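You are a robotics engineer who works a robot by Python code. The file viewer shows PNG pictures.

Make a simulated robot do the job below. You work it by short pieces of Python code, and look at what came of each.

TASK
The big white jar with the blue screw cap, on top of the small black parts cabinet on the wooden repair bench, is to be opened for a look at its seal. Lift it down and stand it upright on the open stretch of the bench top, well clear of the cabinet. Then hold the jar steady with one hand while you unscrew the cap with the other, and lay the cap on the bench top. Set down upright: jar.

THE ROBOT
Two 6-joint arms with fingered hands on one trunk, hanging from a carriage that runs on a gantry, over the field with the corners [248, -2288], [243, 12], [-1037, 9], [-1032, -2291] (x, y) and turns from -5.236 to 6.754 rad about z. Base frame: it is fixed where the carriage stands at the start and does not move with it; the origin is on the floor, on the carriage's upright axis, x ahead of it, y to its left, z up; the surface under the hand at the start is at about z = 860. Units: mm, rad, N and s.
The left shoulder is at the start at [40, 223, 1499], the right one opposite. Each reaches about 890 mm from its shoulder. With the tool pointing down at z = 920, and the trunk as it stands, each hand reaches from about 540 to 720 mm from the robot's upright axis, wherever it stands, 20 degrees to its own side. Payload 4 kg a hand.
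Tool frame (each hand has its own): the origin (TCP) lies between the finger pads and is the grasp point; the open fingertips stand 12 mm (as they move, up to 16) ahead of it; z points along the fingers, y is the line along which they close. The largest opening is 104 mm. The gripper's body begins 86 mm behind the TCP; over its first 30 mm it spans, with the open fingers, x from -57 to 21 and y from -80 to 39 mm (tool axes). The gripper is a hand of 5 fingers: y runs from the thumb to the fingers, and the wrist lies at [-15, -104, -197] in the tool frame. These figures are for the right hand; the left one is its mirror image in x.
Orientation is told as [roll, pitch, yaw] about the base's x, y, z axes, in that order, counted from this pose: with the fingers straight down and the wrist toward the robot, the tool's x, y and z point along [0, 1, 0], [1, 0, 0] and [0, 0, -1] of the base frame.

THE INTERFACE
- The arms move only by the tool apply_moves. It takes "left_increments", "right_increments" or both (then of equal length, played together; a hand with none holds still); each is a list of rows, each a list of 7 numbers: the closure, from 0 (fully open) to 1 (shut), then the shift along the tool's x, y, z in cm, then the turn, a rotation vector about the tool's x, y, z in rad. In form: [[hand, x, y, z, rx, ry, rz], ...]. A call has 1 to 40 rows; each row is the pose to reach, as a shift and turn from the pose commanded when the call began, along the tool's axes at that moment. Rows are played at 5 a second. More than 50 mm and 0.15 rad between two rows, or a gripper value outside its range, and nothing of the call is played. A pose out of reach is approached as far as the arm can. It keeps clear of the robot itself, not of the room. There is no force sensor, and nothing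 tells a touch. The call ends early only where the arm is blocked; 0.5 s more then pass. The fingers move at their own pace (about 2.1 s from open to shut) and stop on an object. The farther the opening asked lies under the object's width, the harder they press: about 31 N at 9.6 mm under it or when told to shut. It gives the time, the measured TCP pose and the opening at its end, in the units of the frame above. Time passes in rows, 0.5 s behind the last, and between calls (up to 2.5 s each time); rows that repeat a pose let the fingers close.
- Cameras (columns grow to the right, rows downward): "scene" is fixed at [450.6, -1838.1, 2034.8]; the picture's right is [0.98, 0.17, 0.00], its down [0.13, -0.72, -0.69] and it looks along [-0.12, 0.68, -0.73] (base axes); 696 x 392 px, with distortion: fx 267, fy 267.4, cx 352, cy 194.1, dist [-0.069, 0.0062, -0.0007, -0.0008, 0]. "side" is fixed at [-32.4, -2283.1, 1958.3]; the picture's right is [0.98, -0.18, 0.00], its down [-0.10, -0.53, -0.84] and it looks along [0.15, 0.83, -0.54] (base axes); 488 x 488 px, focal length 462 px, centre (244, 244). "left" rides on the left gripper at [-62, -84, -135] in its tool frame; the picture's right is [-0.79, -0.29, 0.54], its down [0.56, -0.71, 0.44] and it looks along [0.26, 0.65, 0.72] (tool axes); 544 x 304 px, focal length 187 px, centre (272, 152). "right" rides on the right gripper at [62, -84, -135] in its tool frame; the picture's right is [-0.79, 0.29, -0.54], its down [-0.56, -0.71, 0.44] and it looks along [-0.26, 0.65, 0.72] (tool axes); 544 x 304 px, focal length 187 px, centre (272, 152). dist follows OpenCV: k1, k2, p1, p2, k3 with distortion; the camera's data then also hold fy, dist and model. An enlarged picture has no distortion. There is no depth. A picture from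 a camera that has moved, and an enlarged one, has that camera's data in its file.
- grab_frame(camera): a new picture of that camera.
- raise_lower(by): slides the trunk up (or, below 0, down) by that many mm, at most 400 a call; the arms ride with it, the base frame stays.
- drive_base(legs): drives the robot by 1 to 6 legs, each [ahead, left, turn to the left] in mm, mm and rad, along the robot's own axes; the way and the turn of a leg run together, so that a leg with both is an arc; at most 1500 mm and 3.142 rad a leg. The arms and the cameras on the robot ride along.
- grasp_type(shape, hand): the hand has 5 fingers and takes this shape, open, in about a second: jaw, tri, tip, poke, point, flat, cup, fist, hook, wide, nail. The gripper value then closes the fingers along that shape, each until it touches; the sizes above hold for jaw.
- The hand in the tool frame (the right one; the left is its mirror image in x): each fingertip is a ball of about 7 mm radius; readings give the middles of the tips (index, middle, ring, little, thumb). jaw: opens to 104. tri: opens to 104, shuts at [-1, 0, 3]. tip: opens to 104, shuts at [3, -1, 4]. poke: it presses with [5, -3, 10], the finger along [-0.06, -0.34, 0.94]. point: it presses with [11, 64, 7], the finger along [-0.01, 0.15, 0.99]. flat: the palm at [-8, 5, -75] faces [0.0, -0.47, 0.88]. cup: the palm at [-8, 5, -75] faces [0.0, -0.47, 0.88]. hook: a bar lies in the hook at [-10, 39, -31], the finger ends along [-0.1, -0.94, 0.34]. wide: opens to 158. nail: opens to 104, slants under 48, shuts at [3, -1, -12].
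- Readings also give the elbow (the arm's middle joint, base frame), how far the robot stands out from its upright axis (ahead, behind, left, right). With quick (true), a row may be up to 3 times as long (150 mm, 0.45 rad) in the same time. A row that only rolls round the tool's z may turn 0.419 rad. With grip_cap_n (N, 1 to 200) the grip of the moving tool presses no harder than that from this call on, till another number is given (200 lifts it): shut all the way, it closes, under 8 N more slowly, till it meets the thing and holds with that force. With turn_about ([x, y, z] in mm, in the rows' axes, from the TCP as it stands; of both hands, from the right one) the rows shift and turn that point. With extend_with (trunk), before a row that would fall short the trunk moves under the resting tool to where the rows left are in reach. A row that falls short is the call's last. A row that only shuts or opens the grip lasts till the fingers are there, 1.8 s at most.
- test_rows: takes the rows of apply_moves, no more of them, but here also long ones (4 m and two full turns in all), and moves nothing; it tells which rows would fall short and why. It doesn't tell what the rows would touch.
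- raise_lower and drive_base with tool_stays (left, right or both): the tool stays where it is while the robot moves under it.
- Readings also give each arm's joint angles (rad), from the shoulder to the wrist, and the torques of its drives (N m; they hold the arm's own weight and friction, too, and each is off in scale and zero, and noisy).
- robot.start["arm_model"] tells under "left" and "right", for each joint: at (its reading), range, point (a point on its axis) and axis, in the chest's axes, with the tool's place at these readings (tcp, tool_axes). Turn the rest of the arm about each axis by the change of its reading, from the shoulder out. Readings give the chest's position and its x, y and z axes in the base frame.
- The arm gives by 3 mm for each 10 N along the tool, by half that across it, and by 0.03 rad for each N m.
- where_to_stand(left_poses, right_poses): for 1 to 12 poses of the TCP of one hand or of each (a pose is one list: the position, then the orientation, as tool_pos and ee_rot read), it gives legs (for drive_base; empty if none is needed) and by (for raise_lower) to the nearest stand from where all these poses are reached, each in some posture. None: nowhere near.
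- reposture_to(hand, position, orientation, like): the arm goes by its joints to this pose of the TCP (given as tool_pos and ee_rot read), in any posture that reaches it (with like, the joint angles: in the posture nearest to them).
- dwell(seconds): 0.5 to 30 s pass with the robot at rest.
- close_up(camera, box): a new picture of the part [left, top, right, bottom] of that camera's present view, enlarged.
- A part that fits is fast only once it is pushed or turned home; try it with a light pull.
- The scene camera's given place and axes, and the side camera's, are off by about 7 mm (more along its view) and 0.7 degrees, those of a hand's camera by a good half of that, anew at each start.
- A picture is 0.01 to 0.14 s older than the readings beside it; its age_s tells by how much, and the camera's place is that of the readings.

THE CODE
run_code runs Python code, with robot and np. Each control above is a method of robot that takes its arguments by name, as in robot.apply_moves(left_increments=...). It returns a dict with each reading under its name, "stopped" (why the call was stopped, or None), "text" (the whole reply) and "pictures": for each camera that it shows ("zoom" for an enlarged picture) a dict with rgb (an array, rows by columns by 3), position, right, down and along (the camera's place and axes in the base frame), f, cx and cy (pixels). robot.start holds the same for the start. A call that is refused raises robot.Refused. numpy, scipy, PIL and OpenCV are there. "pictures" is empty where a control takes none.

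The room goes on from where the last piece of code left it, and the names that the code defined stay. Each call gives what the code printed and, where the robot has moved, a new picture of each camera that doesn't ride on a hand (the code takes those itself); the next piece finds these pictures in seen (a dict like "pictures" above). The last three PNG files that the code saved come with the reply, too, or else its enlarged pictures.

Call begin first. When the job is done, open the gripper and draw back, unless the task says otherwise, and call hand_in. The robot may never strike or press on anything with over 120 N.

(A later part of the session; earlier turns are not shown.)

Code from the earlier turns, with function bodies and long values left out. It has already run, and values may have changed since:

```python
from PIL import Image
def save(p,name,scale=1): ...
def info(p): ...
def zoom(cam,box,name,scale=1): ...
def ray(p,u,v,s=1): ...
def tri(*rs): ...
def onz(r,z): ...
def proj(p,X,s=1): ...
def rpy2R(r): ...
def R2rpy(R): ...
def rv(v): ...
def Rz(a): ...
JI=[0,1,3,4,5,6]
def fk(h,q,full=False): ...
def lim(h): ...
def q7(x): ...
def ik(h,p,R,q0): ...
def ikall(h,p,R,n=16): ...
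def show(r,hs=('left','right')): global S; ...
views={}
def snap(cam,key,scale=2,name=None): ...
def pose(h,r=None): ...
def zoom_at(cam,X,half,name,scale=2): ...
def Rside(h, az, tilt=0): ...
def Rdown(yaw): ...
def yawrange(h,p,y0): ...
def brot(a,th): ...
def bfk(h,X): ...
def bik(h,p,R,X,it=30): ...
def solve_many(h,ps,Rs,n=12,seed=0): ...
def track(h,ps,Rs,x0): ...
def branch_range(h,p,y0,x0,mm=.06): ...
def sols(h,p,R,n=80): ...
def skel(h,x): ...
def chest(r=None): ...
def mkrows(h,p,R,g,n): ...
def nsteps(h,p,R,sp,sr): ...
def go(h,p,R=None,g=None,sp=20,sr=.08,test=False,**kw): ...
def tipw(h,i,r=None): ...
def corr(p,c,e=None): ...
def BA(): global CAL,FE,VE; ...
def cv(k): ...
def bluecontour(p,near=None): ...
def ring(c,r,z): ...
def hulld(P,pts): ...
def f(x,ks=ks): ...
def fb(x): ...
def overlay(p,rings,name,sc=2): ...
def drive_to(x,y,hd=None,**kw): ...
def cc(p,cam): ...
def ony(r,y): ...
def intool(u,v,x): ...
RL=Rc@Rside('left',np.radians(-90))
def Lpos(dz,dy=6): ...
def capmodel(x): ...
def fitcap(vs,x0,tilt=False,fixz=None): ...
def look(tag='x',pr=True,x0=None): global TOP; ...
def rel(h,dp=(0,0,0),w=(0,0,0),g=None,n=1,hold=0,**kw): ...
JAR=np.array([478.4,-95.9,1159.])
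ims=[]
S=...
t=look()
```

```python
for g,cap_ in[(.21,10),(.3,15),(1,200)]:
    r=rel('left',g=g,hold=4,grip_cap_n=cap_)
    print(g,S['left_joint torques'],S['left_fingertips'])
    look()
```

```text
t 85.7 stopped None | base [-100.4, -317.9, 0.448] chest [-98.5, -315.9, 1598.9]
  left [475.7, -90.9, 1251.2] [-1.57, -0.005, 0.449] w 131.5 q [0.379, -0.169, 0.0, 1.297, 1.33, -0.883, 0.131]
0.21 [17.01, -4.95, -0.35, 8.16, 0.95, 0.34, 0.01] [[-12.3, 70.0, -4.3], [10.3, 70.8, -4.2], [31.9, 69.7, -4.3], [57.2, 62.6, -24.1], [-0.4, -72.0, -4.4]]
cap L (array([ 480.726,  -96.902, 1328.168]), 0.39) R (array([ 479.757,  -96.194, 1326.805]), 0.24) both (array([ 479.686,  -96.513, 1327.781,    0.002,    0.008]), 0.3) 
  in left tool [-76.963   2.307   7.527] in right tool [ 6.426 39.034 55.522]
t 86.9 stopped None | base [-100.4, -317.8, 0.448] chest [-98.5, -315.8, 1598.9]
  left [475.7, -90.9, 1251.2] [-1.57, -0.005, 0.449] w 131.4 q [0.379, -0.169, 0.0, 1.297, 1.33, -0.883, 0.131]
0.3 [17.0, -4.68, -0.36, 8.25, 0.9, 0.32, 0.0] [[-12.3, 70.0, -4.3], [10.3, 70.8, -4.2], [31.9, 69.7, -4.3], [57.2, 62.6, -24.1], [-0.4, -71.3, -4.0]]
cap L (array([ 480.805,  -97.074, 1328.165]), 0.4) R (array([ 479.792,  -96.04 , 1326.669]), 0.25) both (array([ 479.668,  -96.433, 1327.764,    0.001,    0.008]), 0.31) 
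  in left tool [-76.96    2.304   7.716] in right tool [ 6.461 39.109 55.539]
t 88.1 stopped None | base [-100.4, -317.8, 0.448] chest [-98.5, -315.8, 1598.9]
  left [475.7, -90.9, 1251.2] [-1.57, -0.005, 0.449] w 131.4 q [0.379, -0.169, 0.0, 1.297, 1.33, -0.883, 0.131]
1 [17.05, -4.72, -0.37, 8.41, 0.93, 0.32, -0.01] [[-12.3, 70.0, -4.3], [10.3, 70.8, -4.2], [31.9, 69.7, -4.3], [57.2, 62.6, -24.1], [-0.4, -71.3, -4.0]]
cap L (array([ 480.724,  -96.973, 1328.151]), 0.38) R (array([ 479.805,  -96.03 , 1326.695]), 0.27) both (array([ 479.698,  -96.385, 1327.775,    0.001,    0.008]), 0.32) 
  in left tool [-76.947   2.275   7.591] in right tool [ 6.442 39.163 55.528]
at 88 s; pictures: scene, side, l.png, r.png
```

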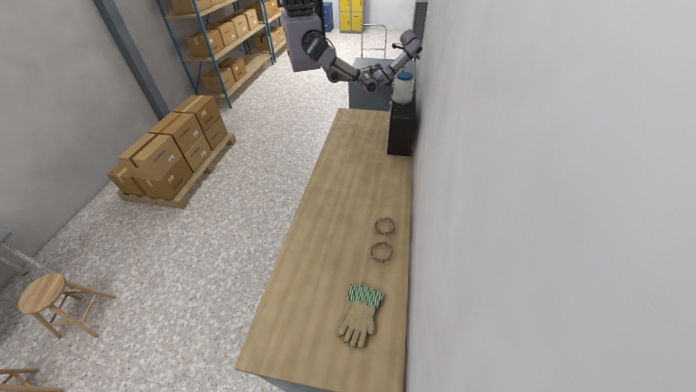

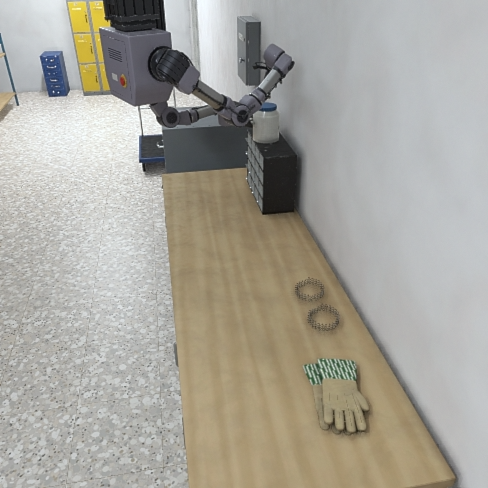

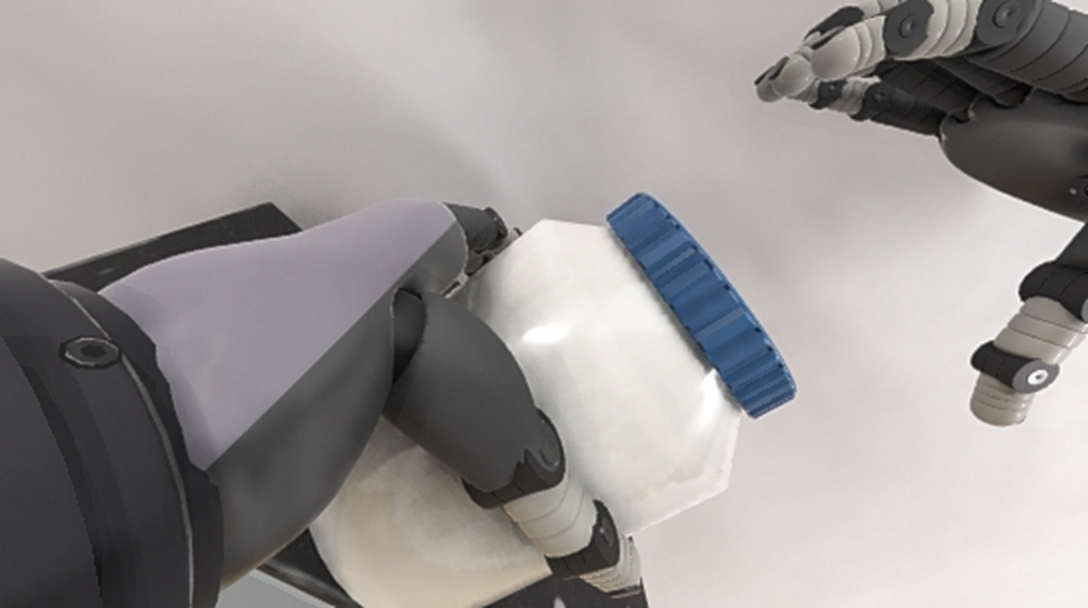

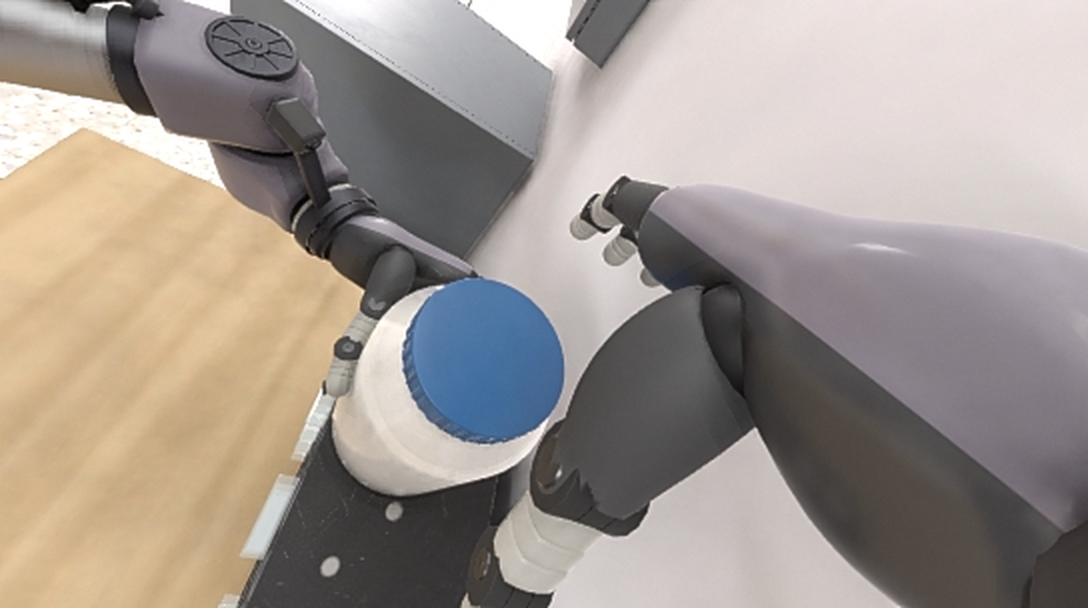

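```python
TOP=np.array([479.7,-96.4,1327.4])
c,Rc=chest()
RR=Rc@Rdown(np.radians(52))
def Rpos(up=0,R=None,top=None):
    R=RR if R is None else R; top=TOP if top is None else top
    return top-R@[-4,0,0]+[0,0,-7+up]
print(go('right',Rpos(35),RR,test=True))
go('right',Rpos(40),RR,g=.21,sp=10)
rel('right',hold=3)
go('right',Rpos(12),RR,sp=8)
look()
print(S['right_fingertips'])
```

```text
every row is in reach
right fingertips at the last pose, as now bent (base frame): [[481.0, -9.0, 1373.0], [505.0, -14.0, 1372.0], [528.0, -19.0, 1376.0], [552.0, -32.0, 1396.0], [459.0, -179.0, 1370.0]]
t 89.6 stopped None | base [-100.4, -317.9, 0.448] chest [-98.5, -315.8, 1598.9]
  right [476.6, -96.0, 1359.5] [0.003, 0.003, 1.36] w 124.8 q [0.805, -0.059, 0.0, 1.37, -2.698, 1.719, 2.435]
t 90.5 stopped None | base [-100.4, -317.8, 0.448] chest [-98.5, -315.8, 1598.9]
  right [476.5, -96.1, 1359.5] [0.003, 0.003, 1.36] w 124.5 q [0.805, -0.059, 0.0, 1.372, -2.697, 1.719, 2.435]
t 91.7 stopped None | base [-100.4, -317.8, 0.448] chest [-98.5, -315.8, 1598.9]
  right [474.9, -94.6, 1333.2] [-0.004, 0.002, 1.352] w 124.5 q [0.754, -0.063, 0.0, 1.375, -2.71, 1.67, 2.414]
cap L (array([ 481.373,  -97.488, 1328.257]), 0.36) R (array([ 477.935,  -95.719, 1328.513]), 0.25) both (array([ 478.147,  -95.442, 1327.777,    0.002,   -0.   ]), 0.26) 
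  in left tool [-77.252   2.547   8.293] in right tool [-3.33  -0.106  5.437]
[[12.3, 67.4, -2.6], [-9.9, 69.1, -1.4], [-33.0, 70.1, -6.6], [-56.4, 63.9, -25.1], [0.4, -70.4, -3.8]]
at 92 s; pictures: scene, side, l.png, r.png
```

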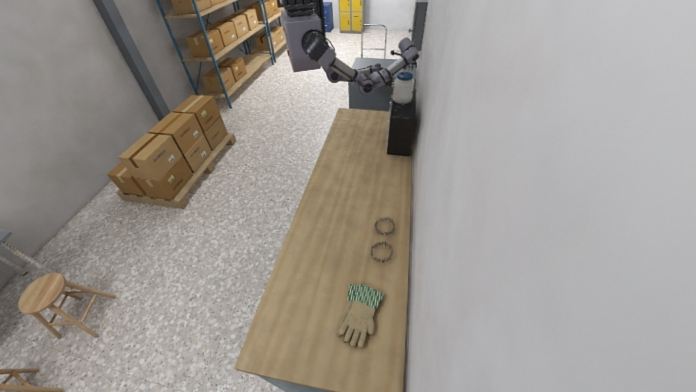

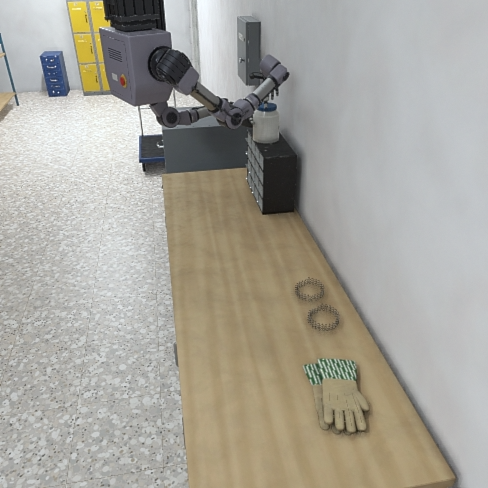

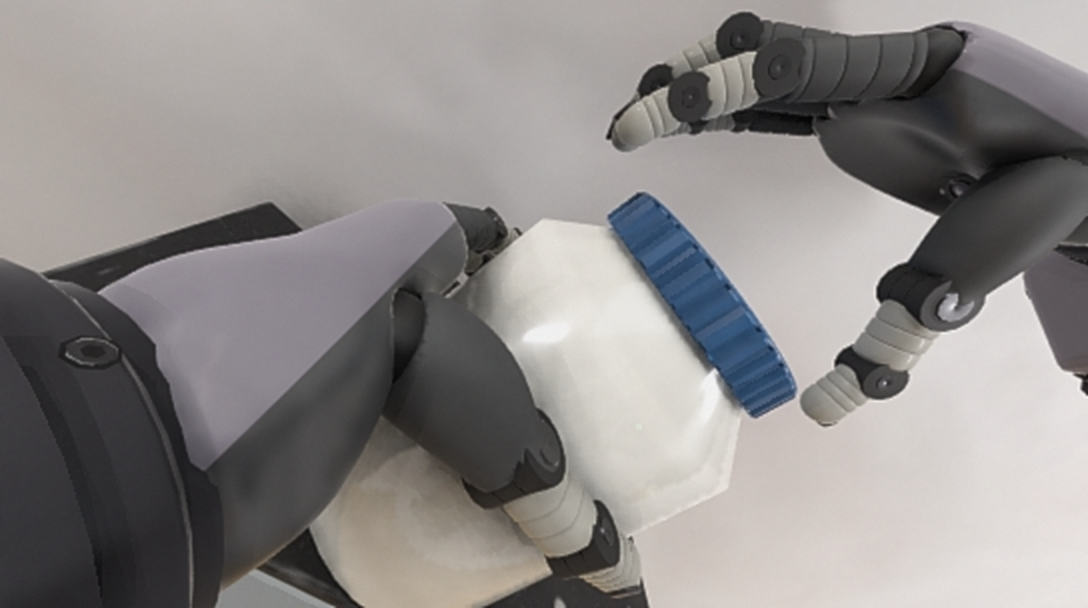

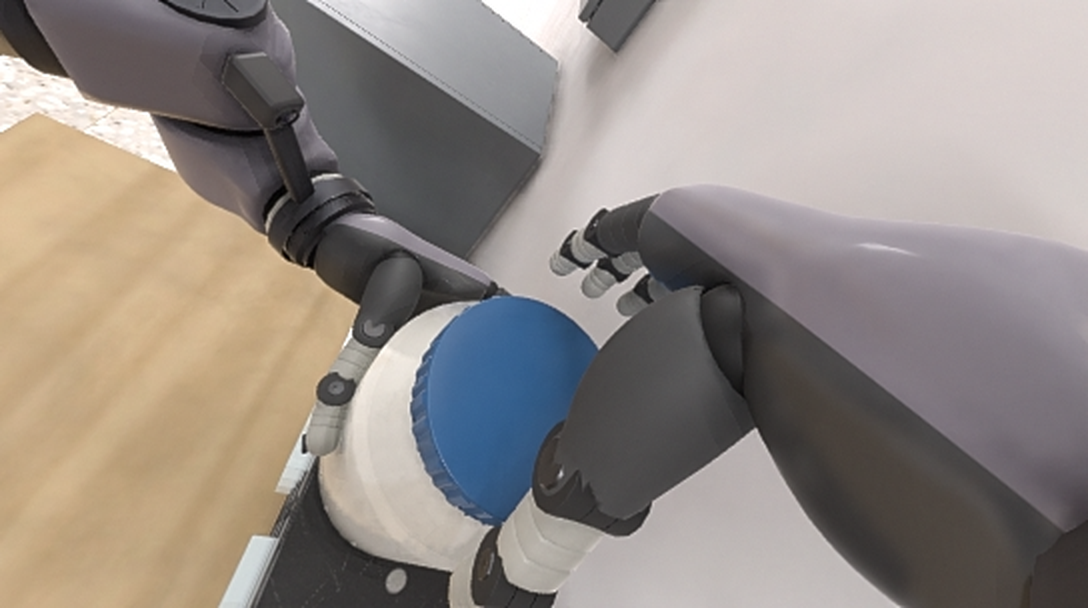

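```python
rel('right',[.5,-.5,-13],n=4)
T0={h:np.array(S[h+'_joint torques']) for h in('left','right')};print(T0)
rel('right',g=.33,hold=2)
rel('right',g=.5,hold=4,grip_cap_n=200)
print(S['right_fingertips'],S['right_joint torques'],S['left_joint torques'])
look()
T1={h:np.array(S[h+'_joint torques']) for h in('left','right')}
```

```text
t 93.0 stopped None | base [-100.4, -317.8, 0.448] chest [-98.5, -315.8, 1598.9]
  right [475.3, -95.8, 1320.6] [-0.004, 0.004, 1.352] w 124.5 q [0.735, -0.058, 0.0, 1.363, -2.709, 1.642, 2.4]
{'left': array([16.83, -4.64, -0.5 ,  7.8 ,  0.79,  0.38, -0.04]), 'right': array([21.77, -2.91,  0.46,  8.67,  1.46, -0.38,  0.  ])}
t 95.1 stopped None | base [-100.4, -317.8, 0.448] chest [-98.5, -315.8, 1598.9]
  right [475.1, -95.7, 1320.9] [-0.004, 0.002, 1.352] w 106.4 q [0.735, -0.059, 0.0, 1.365, -2.709, 1.642, 2.4]
t 96.8 stopped None | base [-100.3, -317.8, 0.448] chest [-98.2, -315.9, 1598.9]
  right [476.8, -97.2, 1321.8] [-0.008, 0.004, 1.349] w 93.8 q [0.735, -0.059, 0.0, 1.368, -2.714, 1.648, 2.403]
[[9.8, 52.0, 4.7], [-9.7, 54.2, 4.1], [-29.6, 47.9, 0.0], [-53.0, 46.2, -14.5], [-1.1, -54.4, 2.8]] [21.02, -3.31, 0.48, 7.91, 1.88, -0.71, -0.02] [16.17, -4.97, -0.51, 8.11, 1.17, -0.44, 0.02]
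cap L (array([ 478.253,  -93.869, 1326.614]), 0.2) R (array([ 480.505,  -95.842, 1327.716]), 0.36) both (array([ 480.571,  -95.58 , 1326.821,   -0.   ,    0.007]), 0.29) 
  in left tool [-74.517   0.446   4.32 ] in right tool [-3.362  2.39  -5.004]
at 97 s; pictures: scene, side, l.png, r.png
```

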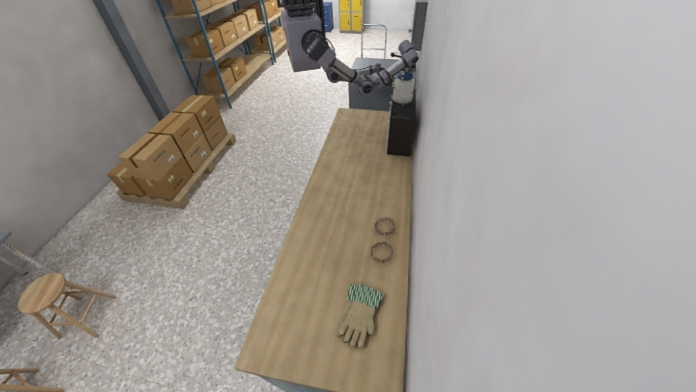

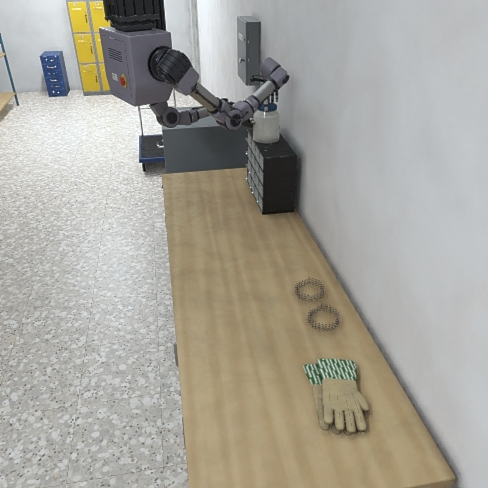

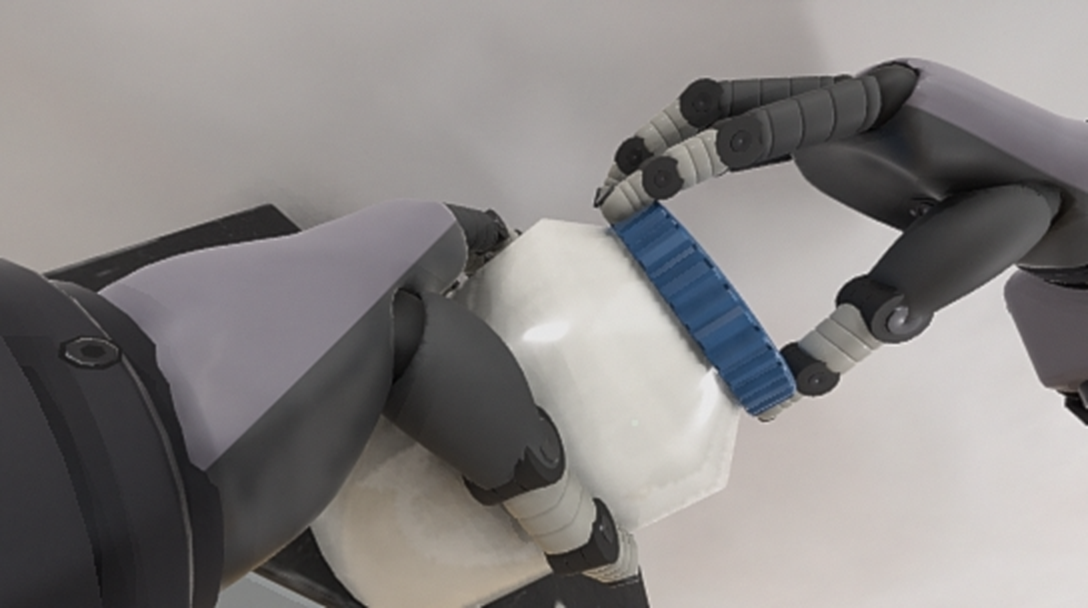

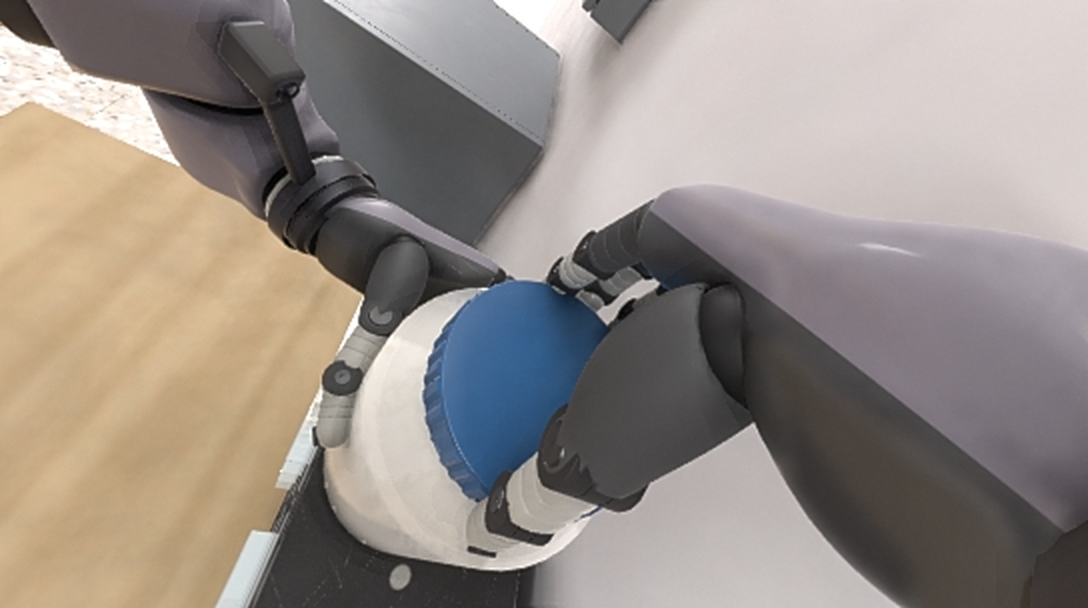

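```python
def force(h,dT):
    x=np.array(S[h+'_joint angles'])[JI];a,B,P,A=bfk(h,x[None]);c,Rc=chest()
    Jm=np.c_[np.cross(A[0],a[0]-P[0])/1000,A[0]]
    w=np.linalg.solve(Jm,np.array(dT)[JI]);return np.r_[Rc@w[:3],Rc@w[3:]]
before=(views['lx'],views['rx'])
r=show(robot.raise_lower(by=14))
for h in('left','right'): print(h,S[h+'_joint torques'],force(h,np.array(S[h+'_joint torques'])-T0[h]),S[h+'_fingertips'])
TOP=TOP+[0,0,12]
look()
b=zoom('side',[230,90,310,170],'b.png',2)
```

```text
t 97.7 stopped None | base [-100.4, -317.9, 0.448] chest [-99.1, -315.5, 1612.6]
  left [475.0, -91.1, 1261.8] [-1.571, 0.001, 0.454] w 126.8 q [0.377, -0.169, 0.0, 1.293, 1.326, -0.878, 0.133]
  right [475.9, -97.4, 1331.4] [-0.005, 0.009, 1.348] w 93.7 q [0.731, -0.058, 0.0, 1.367, -2.714, 1.646, 2.403]
left [20.28, -6.89, -0.44, 11.47, 2.18, -0.05, 0.1] [-5.489 -2.31  10.034  0.392  0.445  0.477] [[-11.7, 69.1, -4.8], [9.8, 68.9, -2.1], [32.2, 68.6, -4.5], [56.9, 63.4, -24.7], [2.0, -67.5, -2.8]]
right [27.93, -4.75, 0.54, 11.06, 3.5, -0.99, 0.08] [ 4.966  2.249 10.202  0.22   1.436  0.943] [[9.8, 52.0, 4.7], [-9.7, 54.2, 4.1], [-30.3, 47.5, 0.9], [-53.0, 46.2, -14.5], [-0.5, -52.4, 2.7]]
cap L (array([ 476.243,  -92.825, 1337.677]), 0.22) R (array([ 479.533,  -98.937, 1337.675]), 0.32) both (array([ 479.705,  -99.099, 1337.776,    0.009,    0.015]), 0.27) 
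  in left tool [-75.877   0.285   2.111] in right tool [-4.118 -0.873 -6.348]
at 98 s; pictures: scene, side, l.png, r.png, b.png
```

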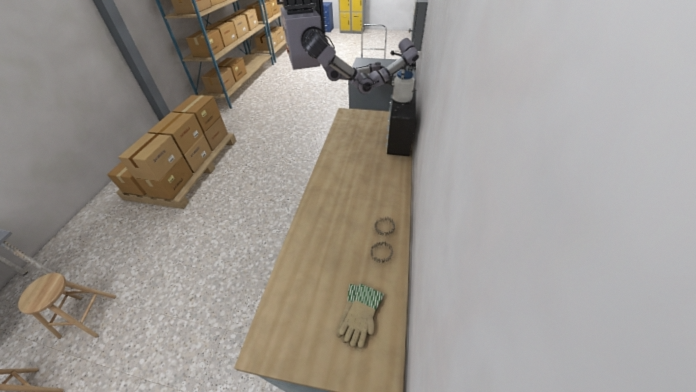

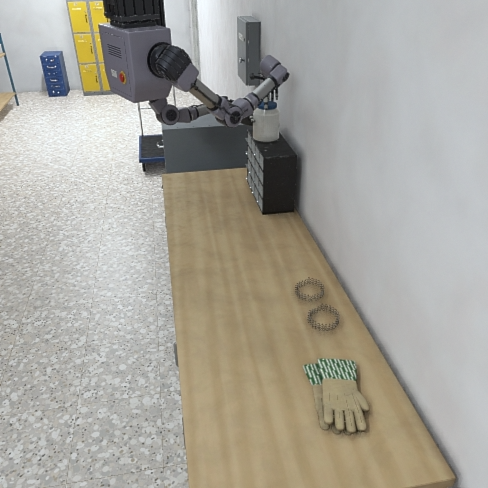

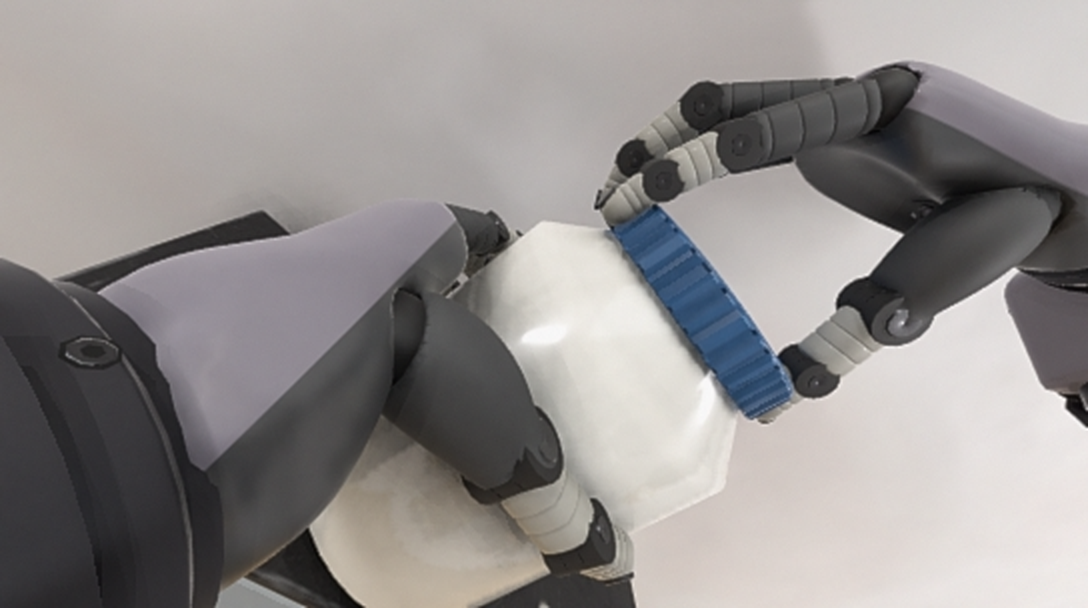

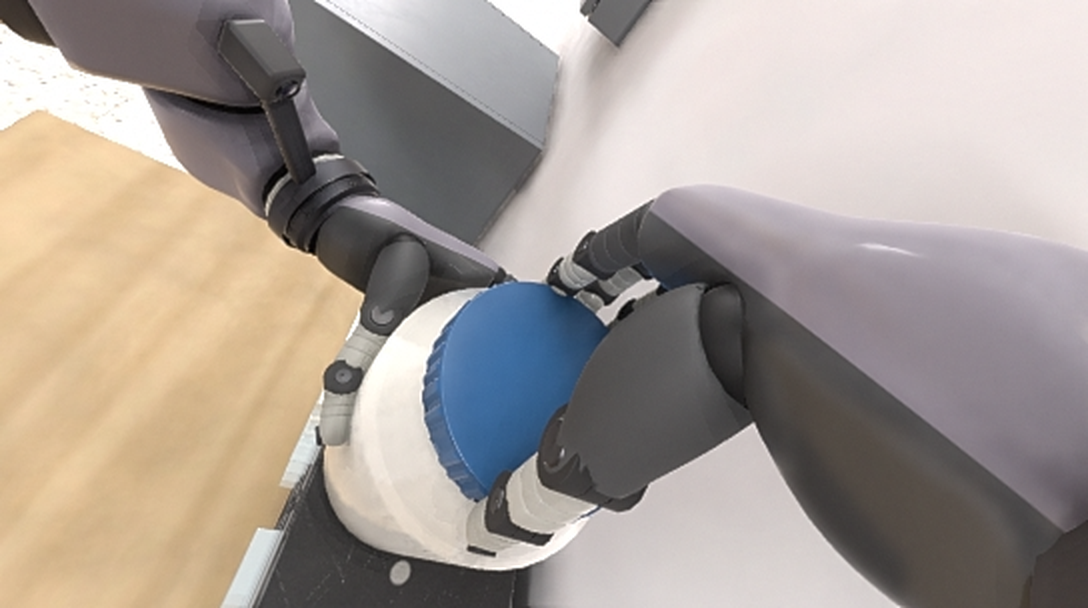

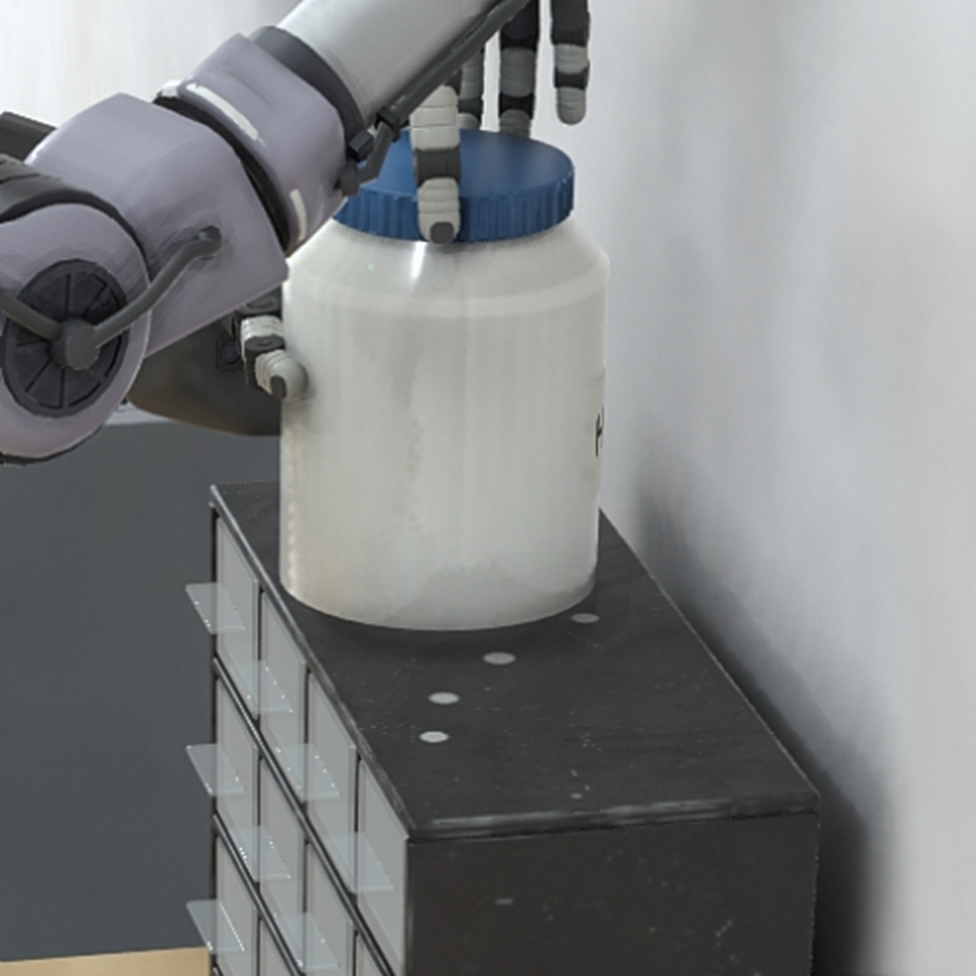

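```python
def incap():
    r=cc(snap('right','rx',name='r.png'),'right');p2,R2=pose('right')
    a=fitcap([r],p2+[0,0,6]);print('cap',a,'in right tool',R2.T@(a[0]-p2),'Fz',[round(force(h,np.array(S[h+'_joint torques'])-T0[h])[2],1) for h in('left','right')]);return a[0]
show(robot.raise_lower(by=12));incap()
show(robot.dwell(seconds=3));a=incap()
p2,R2=pose('right')
if (R2.T@(a-p2))[2]<-4.5:
    c,Rc=chest()
    drive_to(c[0]-285,c[1]);incap()
snap('left','lx',name='l.png')
```

```text
t 98.6 stopped None | base [-100.4, -317.9, 0.448] chest [-98.6, -315.8, 1623.8]
  left [475.4, -90.1, 1274.2] [-1.57, 0.0, 0.452] w 126.1 q [0.375, -0.168, 0.0, 1.297, 1.325, -0.881, 0.136]
  right [475.5, -97.1, 1344.7] [-0.005, 0.009, 1.35] w 92.8 q [0.733, -0.059, 0.0, 1.365, -2.714, 1.648, 2.403]
cap (array([ 479.731,  -96.453, 1349.715]), 0.3) in right tool [-4.012  1.513 -5.009] Fz [np.float64(13.0), np.float64(9.4)]
t 101.6 stopped None | base [-100.4, -317.8, 0.448] chest [-98.6, -315.8, 1623.9]
  left [475.5, -90.5, 1274.5] [-1.568, -0.001, 0.452] w 126.0 q [0.375, -0.169, 0.0, 1.299, 1.326, -0.881, 0.131]
  right [474.3, -97.0, 1344.9] [-0.005, 0.009, 1.348] w 93.6 q [0.735, -0.059, 0.0, 1.365, -2.716, 1.649, 2.403]
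cap (array([ 479.216,  -95.781, 1349.347]), 0.3) in right tool [-4.548  2.235 -4.444] Fz [np.float64(11.4), np.float64(8.4)]
at 102 s; pictures: scene, side, r.png, l.png
```

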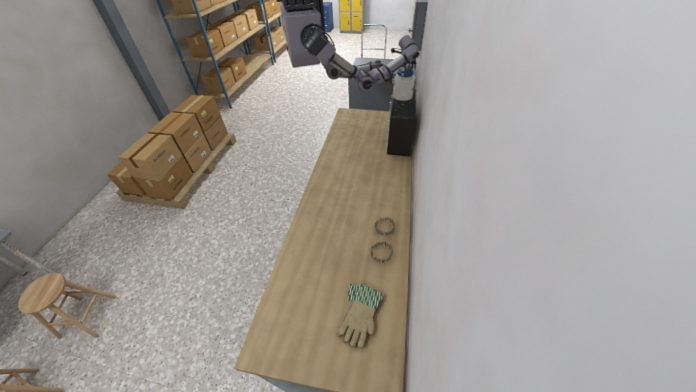

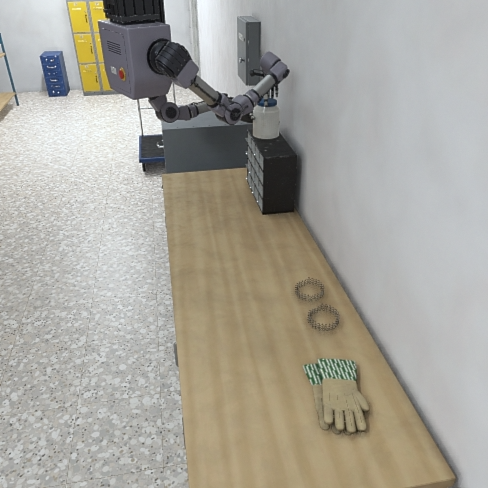

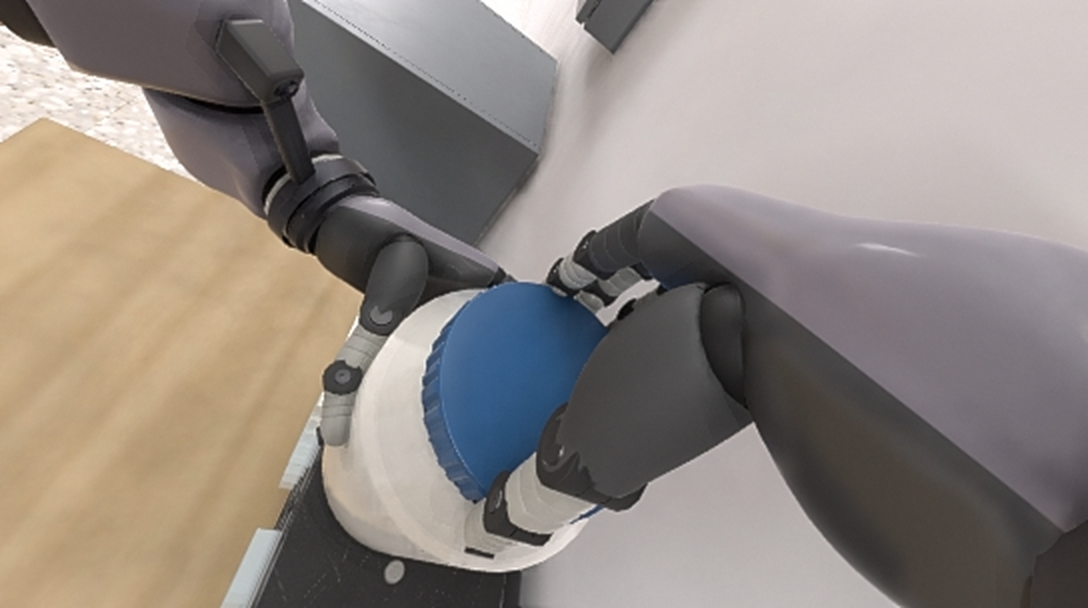

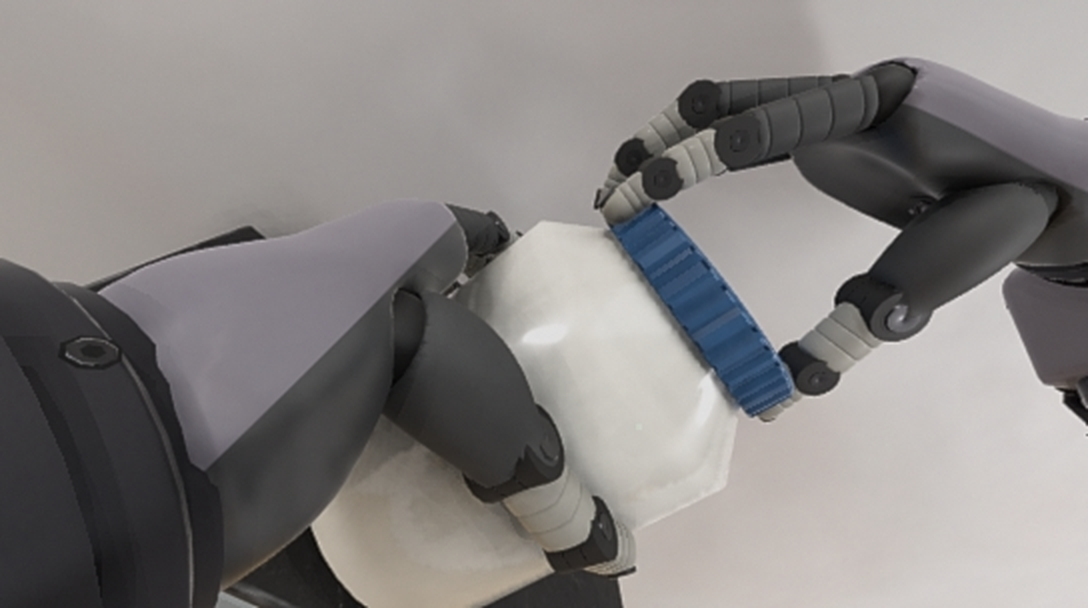

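```python
def capmask(p):
    a=np.array(p['rgb']).astype(np.float32);m=np.clip((a[...,2]-a[...,0]-10)/25,0,1)*(a[...,2]>1.2*a[...,0])
    yy,xx=np.mgrid[:m.shape[0],:m.shape[1]];return np.array([m.sum(),(m*xx).sum()/m.sum(),(m*yy).sum()/m.sum()])
def masks(): return [capmask(robot.grab_frame(camera=c)['pictures'][c]) for c in('left','right')]
print([capmask(p) for p in before]);print(masks())
show(robot.dwell(seconds=4));print(masks())
```

```text
[array([3536.44 ,  353.941,  153.722]), array([6341.72 ,  252.325,  188.045])]
[array([3480.96 ,  352.857,  154.416]), array([6308.36 ,  251.545,  188.727])]
t 105.6 stopped None | base [-100.4, -317.9, 0.448] chest [-98.6, -315.8, 1623.9]
  left [474.0, -91.5, 1275.9] [-1.57, -0.004, 0.45] w 126.3 q [0.377, -0.169, 0.0, 1.299, 1.325, -0.881, 0.133]
  right [475.5, -97.0, 1346.5] [-0.007, 0.009, 1.35] w 94.2 q [0.737, -0.059, 0.0, 1.365, -2.714, 1.649, 2.403]
[array([3478.36 ,  352.56 ,  154.453]), array([6275.36 ,  251.105,  188.892])]
at 106 s; pictures: scene, side
```

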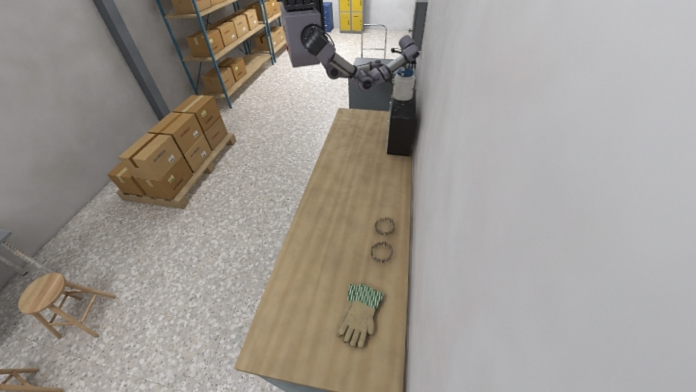

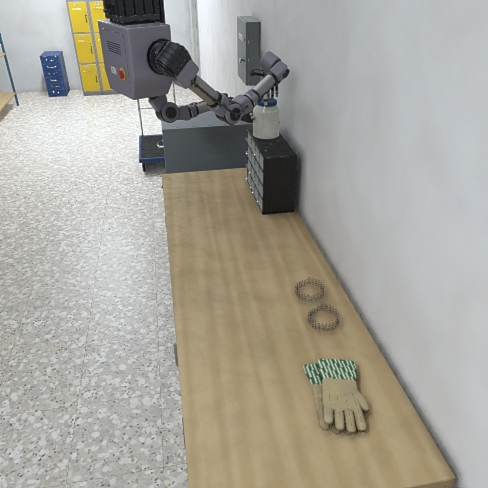

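```python
m0=masks()
c,Rc=chest()
r=drive_to(c[0]-285,c[1]);print(masks())
assert not r['stopped']
r=show(robot.raise_lower(by=-265));m=masks();print(m)
assert not r['stopped']
if np.abs(m[0][1:]-m0[0][1:]).max()<4:
    c,Rc=chest()
    r=drive_to(c[0],c[1]-610);print(masks())
incap()
snap('left','lx',name='l.png')
p2,R2=pose('right')
b=zoom_at('side',p2-[0,0,70],70,'b.png')
```

```text
t 108.2 stopped None | base [-375.2, -317.2, 0.443] chest [-378.9, -316.1, 1624.6]
  left [196.6, -97.6, 1276.4] [-1.57, -0.004, 0.444] w 126.3 q [0.377, -0.169, 0.0, 1.299, 1.325, -0.881, 0.134]
  right [197.3, -103.2, 1346.2] [-0.005, 0.007, 1.34] w 94.2 q [0.737, -0.059, 0.0, 1.367, -2.714, 1.649, 2.403]
[array([3409.48 ,  352.556,  154.767]), array([6286.52 ,  251.307,  189.079])]
t 111.9 stopped None | base [-375.2, -317.2, 0.443] chest [-378.8, -316.8, 1360.7]
  left [194.7, -95.3, 1011.3] [-1.572, -0.004, 0.445] w 126.8 q [0.375, -0.168, 0.0, 1.297, 1.33, -0.881, 0.131]
  right [196.8, -103.7, 1081.3] [-0.005, 0.009, 1.34] w 94.3 q [0.737, -0.061, 0.0, 1.367, -2.717, 1.651, 2.405]
[array([3470.24 ,  353.076,  154.279]), array([6259.84 ,  251.131,  189.066])]
t 116.0 stopped None | base [-382.3, -921.4, 0.415] chest [-381.9, -920.0, 1359.8]
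  left [197.8, -714.3, 1010.1] [-1.568, -0.007, 0.418] w 126.7 q [0.377, -0.169, 0.0, 1.297, 1.325, -0.881, 0.129]
  right [200.4, -721.6, 1083.4] [-0.005, 0.013, 1.314] w 93.5 q [0.737, -0.061, 0.0, 1.365, -2.719, 1.651, 2.405]
[array([3403.96 ,  352.945,  155.29 ]), array([6299.12 ,  251.045,  189.44 ])]
cap (array([ 204.186, -720.775, 1086.149]), 0.37) in right tool [-3.466  1.724 -2.754] Fz [np.float64(13.6), np.float64(6.4)]
at 116 s; pictures: scene, side, r.png, l.png, b.png
```

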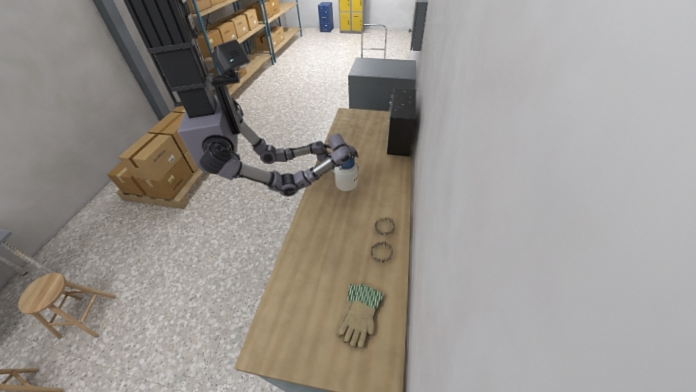

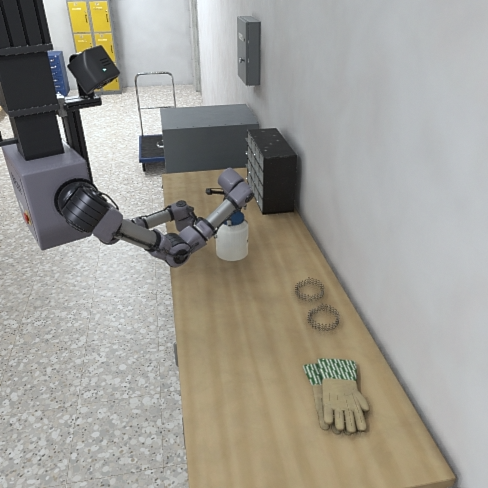

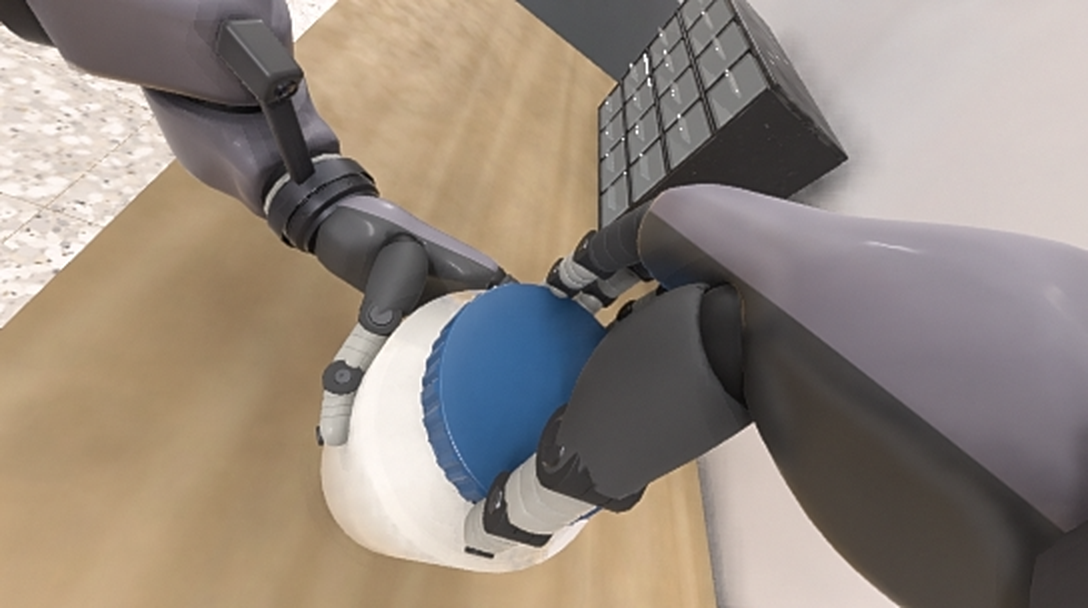

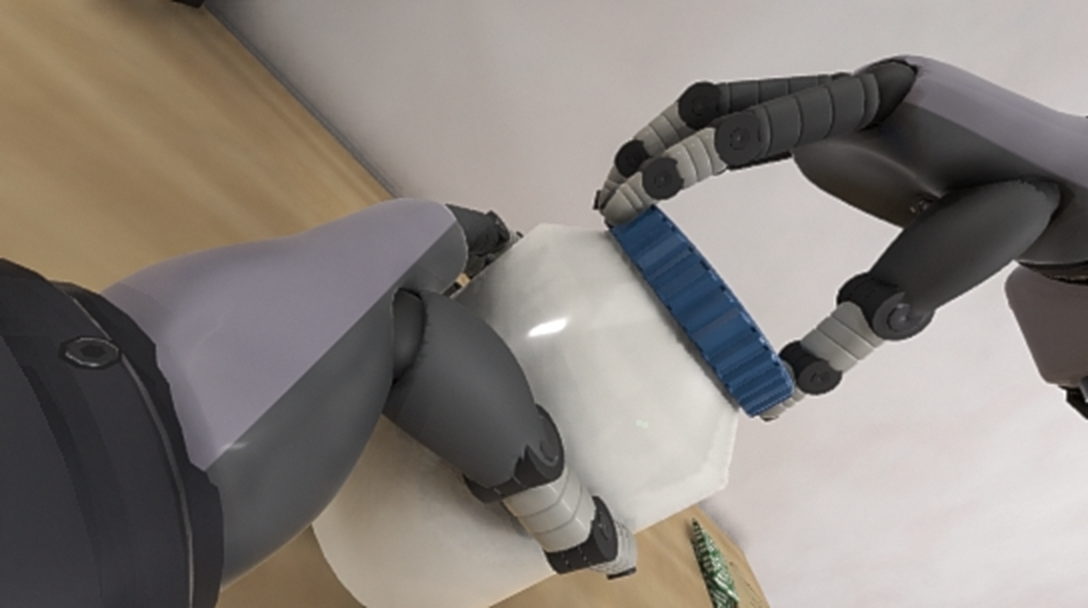

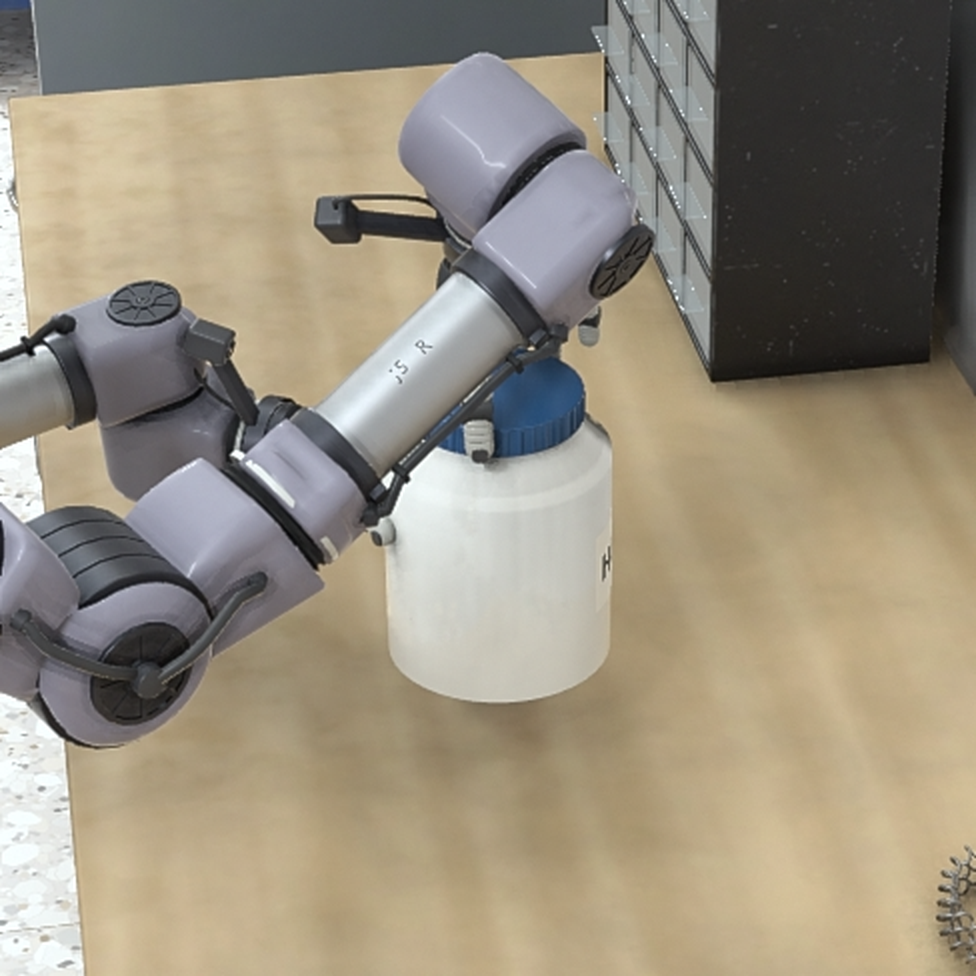

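```python
def Fz(): return np.array([force(h,np.array(S[h+'_joint torques'])-T0[h])[2] for h in('left','right')])
r=show(robot.raise_lower(by=-46));print(Fz())
for i in range(7):
    S=robot.raise_lower(by=-3.5);f=Fz();print(S['chest position'][2],S['left_tool_pos'],S['right_tool_pos'],f,S['stopped'])
    if f.sum()<3 or S['stopped']:break
TOP=pose('right')[0]+[4,0,3]
look()
```

```text
t 117.2 stopped None | base [-382.3, -921.4, 0.415] chest [-381.1, -921.0, 1313.6]
  left [198.9, -714.0, 965.2] [-1.57, -0.004, 0.418] w 126.7 q [0.379, -0.168, 0.0, 1.288, 1.335, -0.881, 0.124]
  right [200.4, -721.5, 1035.6] [-0.005, 0.013, 1.314] w 93.6 q [0.737, -0.059, 0.0, 1.363, -2.719, 1.649, 2.405]
[9.803 6.849]
1311.6 [197.7, -715.0, 962.2] [199.6, -720.4, 1032.6] [9.331 8.059] None
1308.5 [197.9, -714.2, 958.0] [198.7, -721.3, 1029.1] [11.61   7.542] None
1303.0 [197.8, -713.6, 954.0] [198.2, -721.5, 1027.4] [9.189 6.632] None
1301.3 [198.2, -715.0, 952.9] [199.8, -720.8, 1023.1] [4.044 2.069] None
1297.4 [198.6, -714.5, 950.5] [199.6, -720.9, 1023.4] [-3.063 -4.183] None
cap L (array([ 206.705, -725.371, 1028.402]), 0.2) R (array([ 203.086, -720.244, 1027.777]), 0.37) both (array([ 202.986, -720.215, 1027.892,   -0.011,   -0.003]), 0.29) 
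  in left tool [-77.873   4.369  13.014] in right tool [-3.134  1.478 -4.484]
at 121 s; pictures: scene, side, l.png, r.png
```

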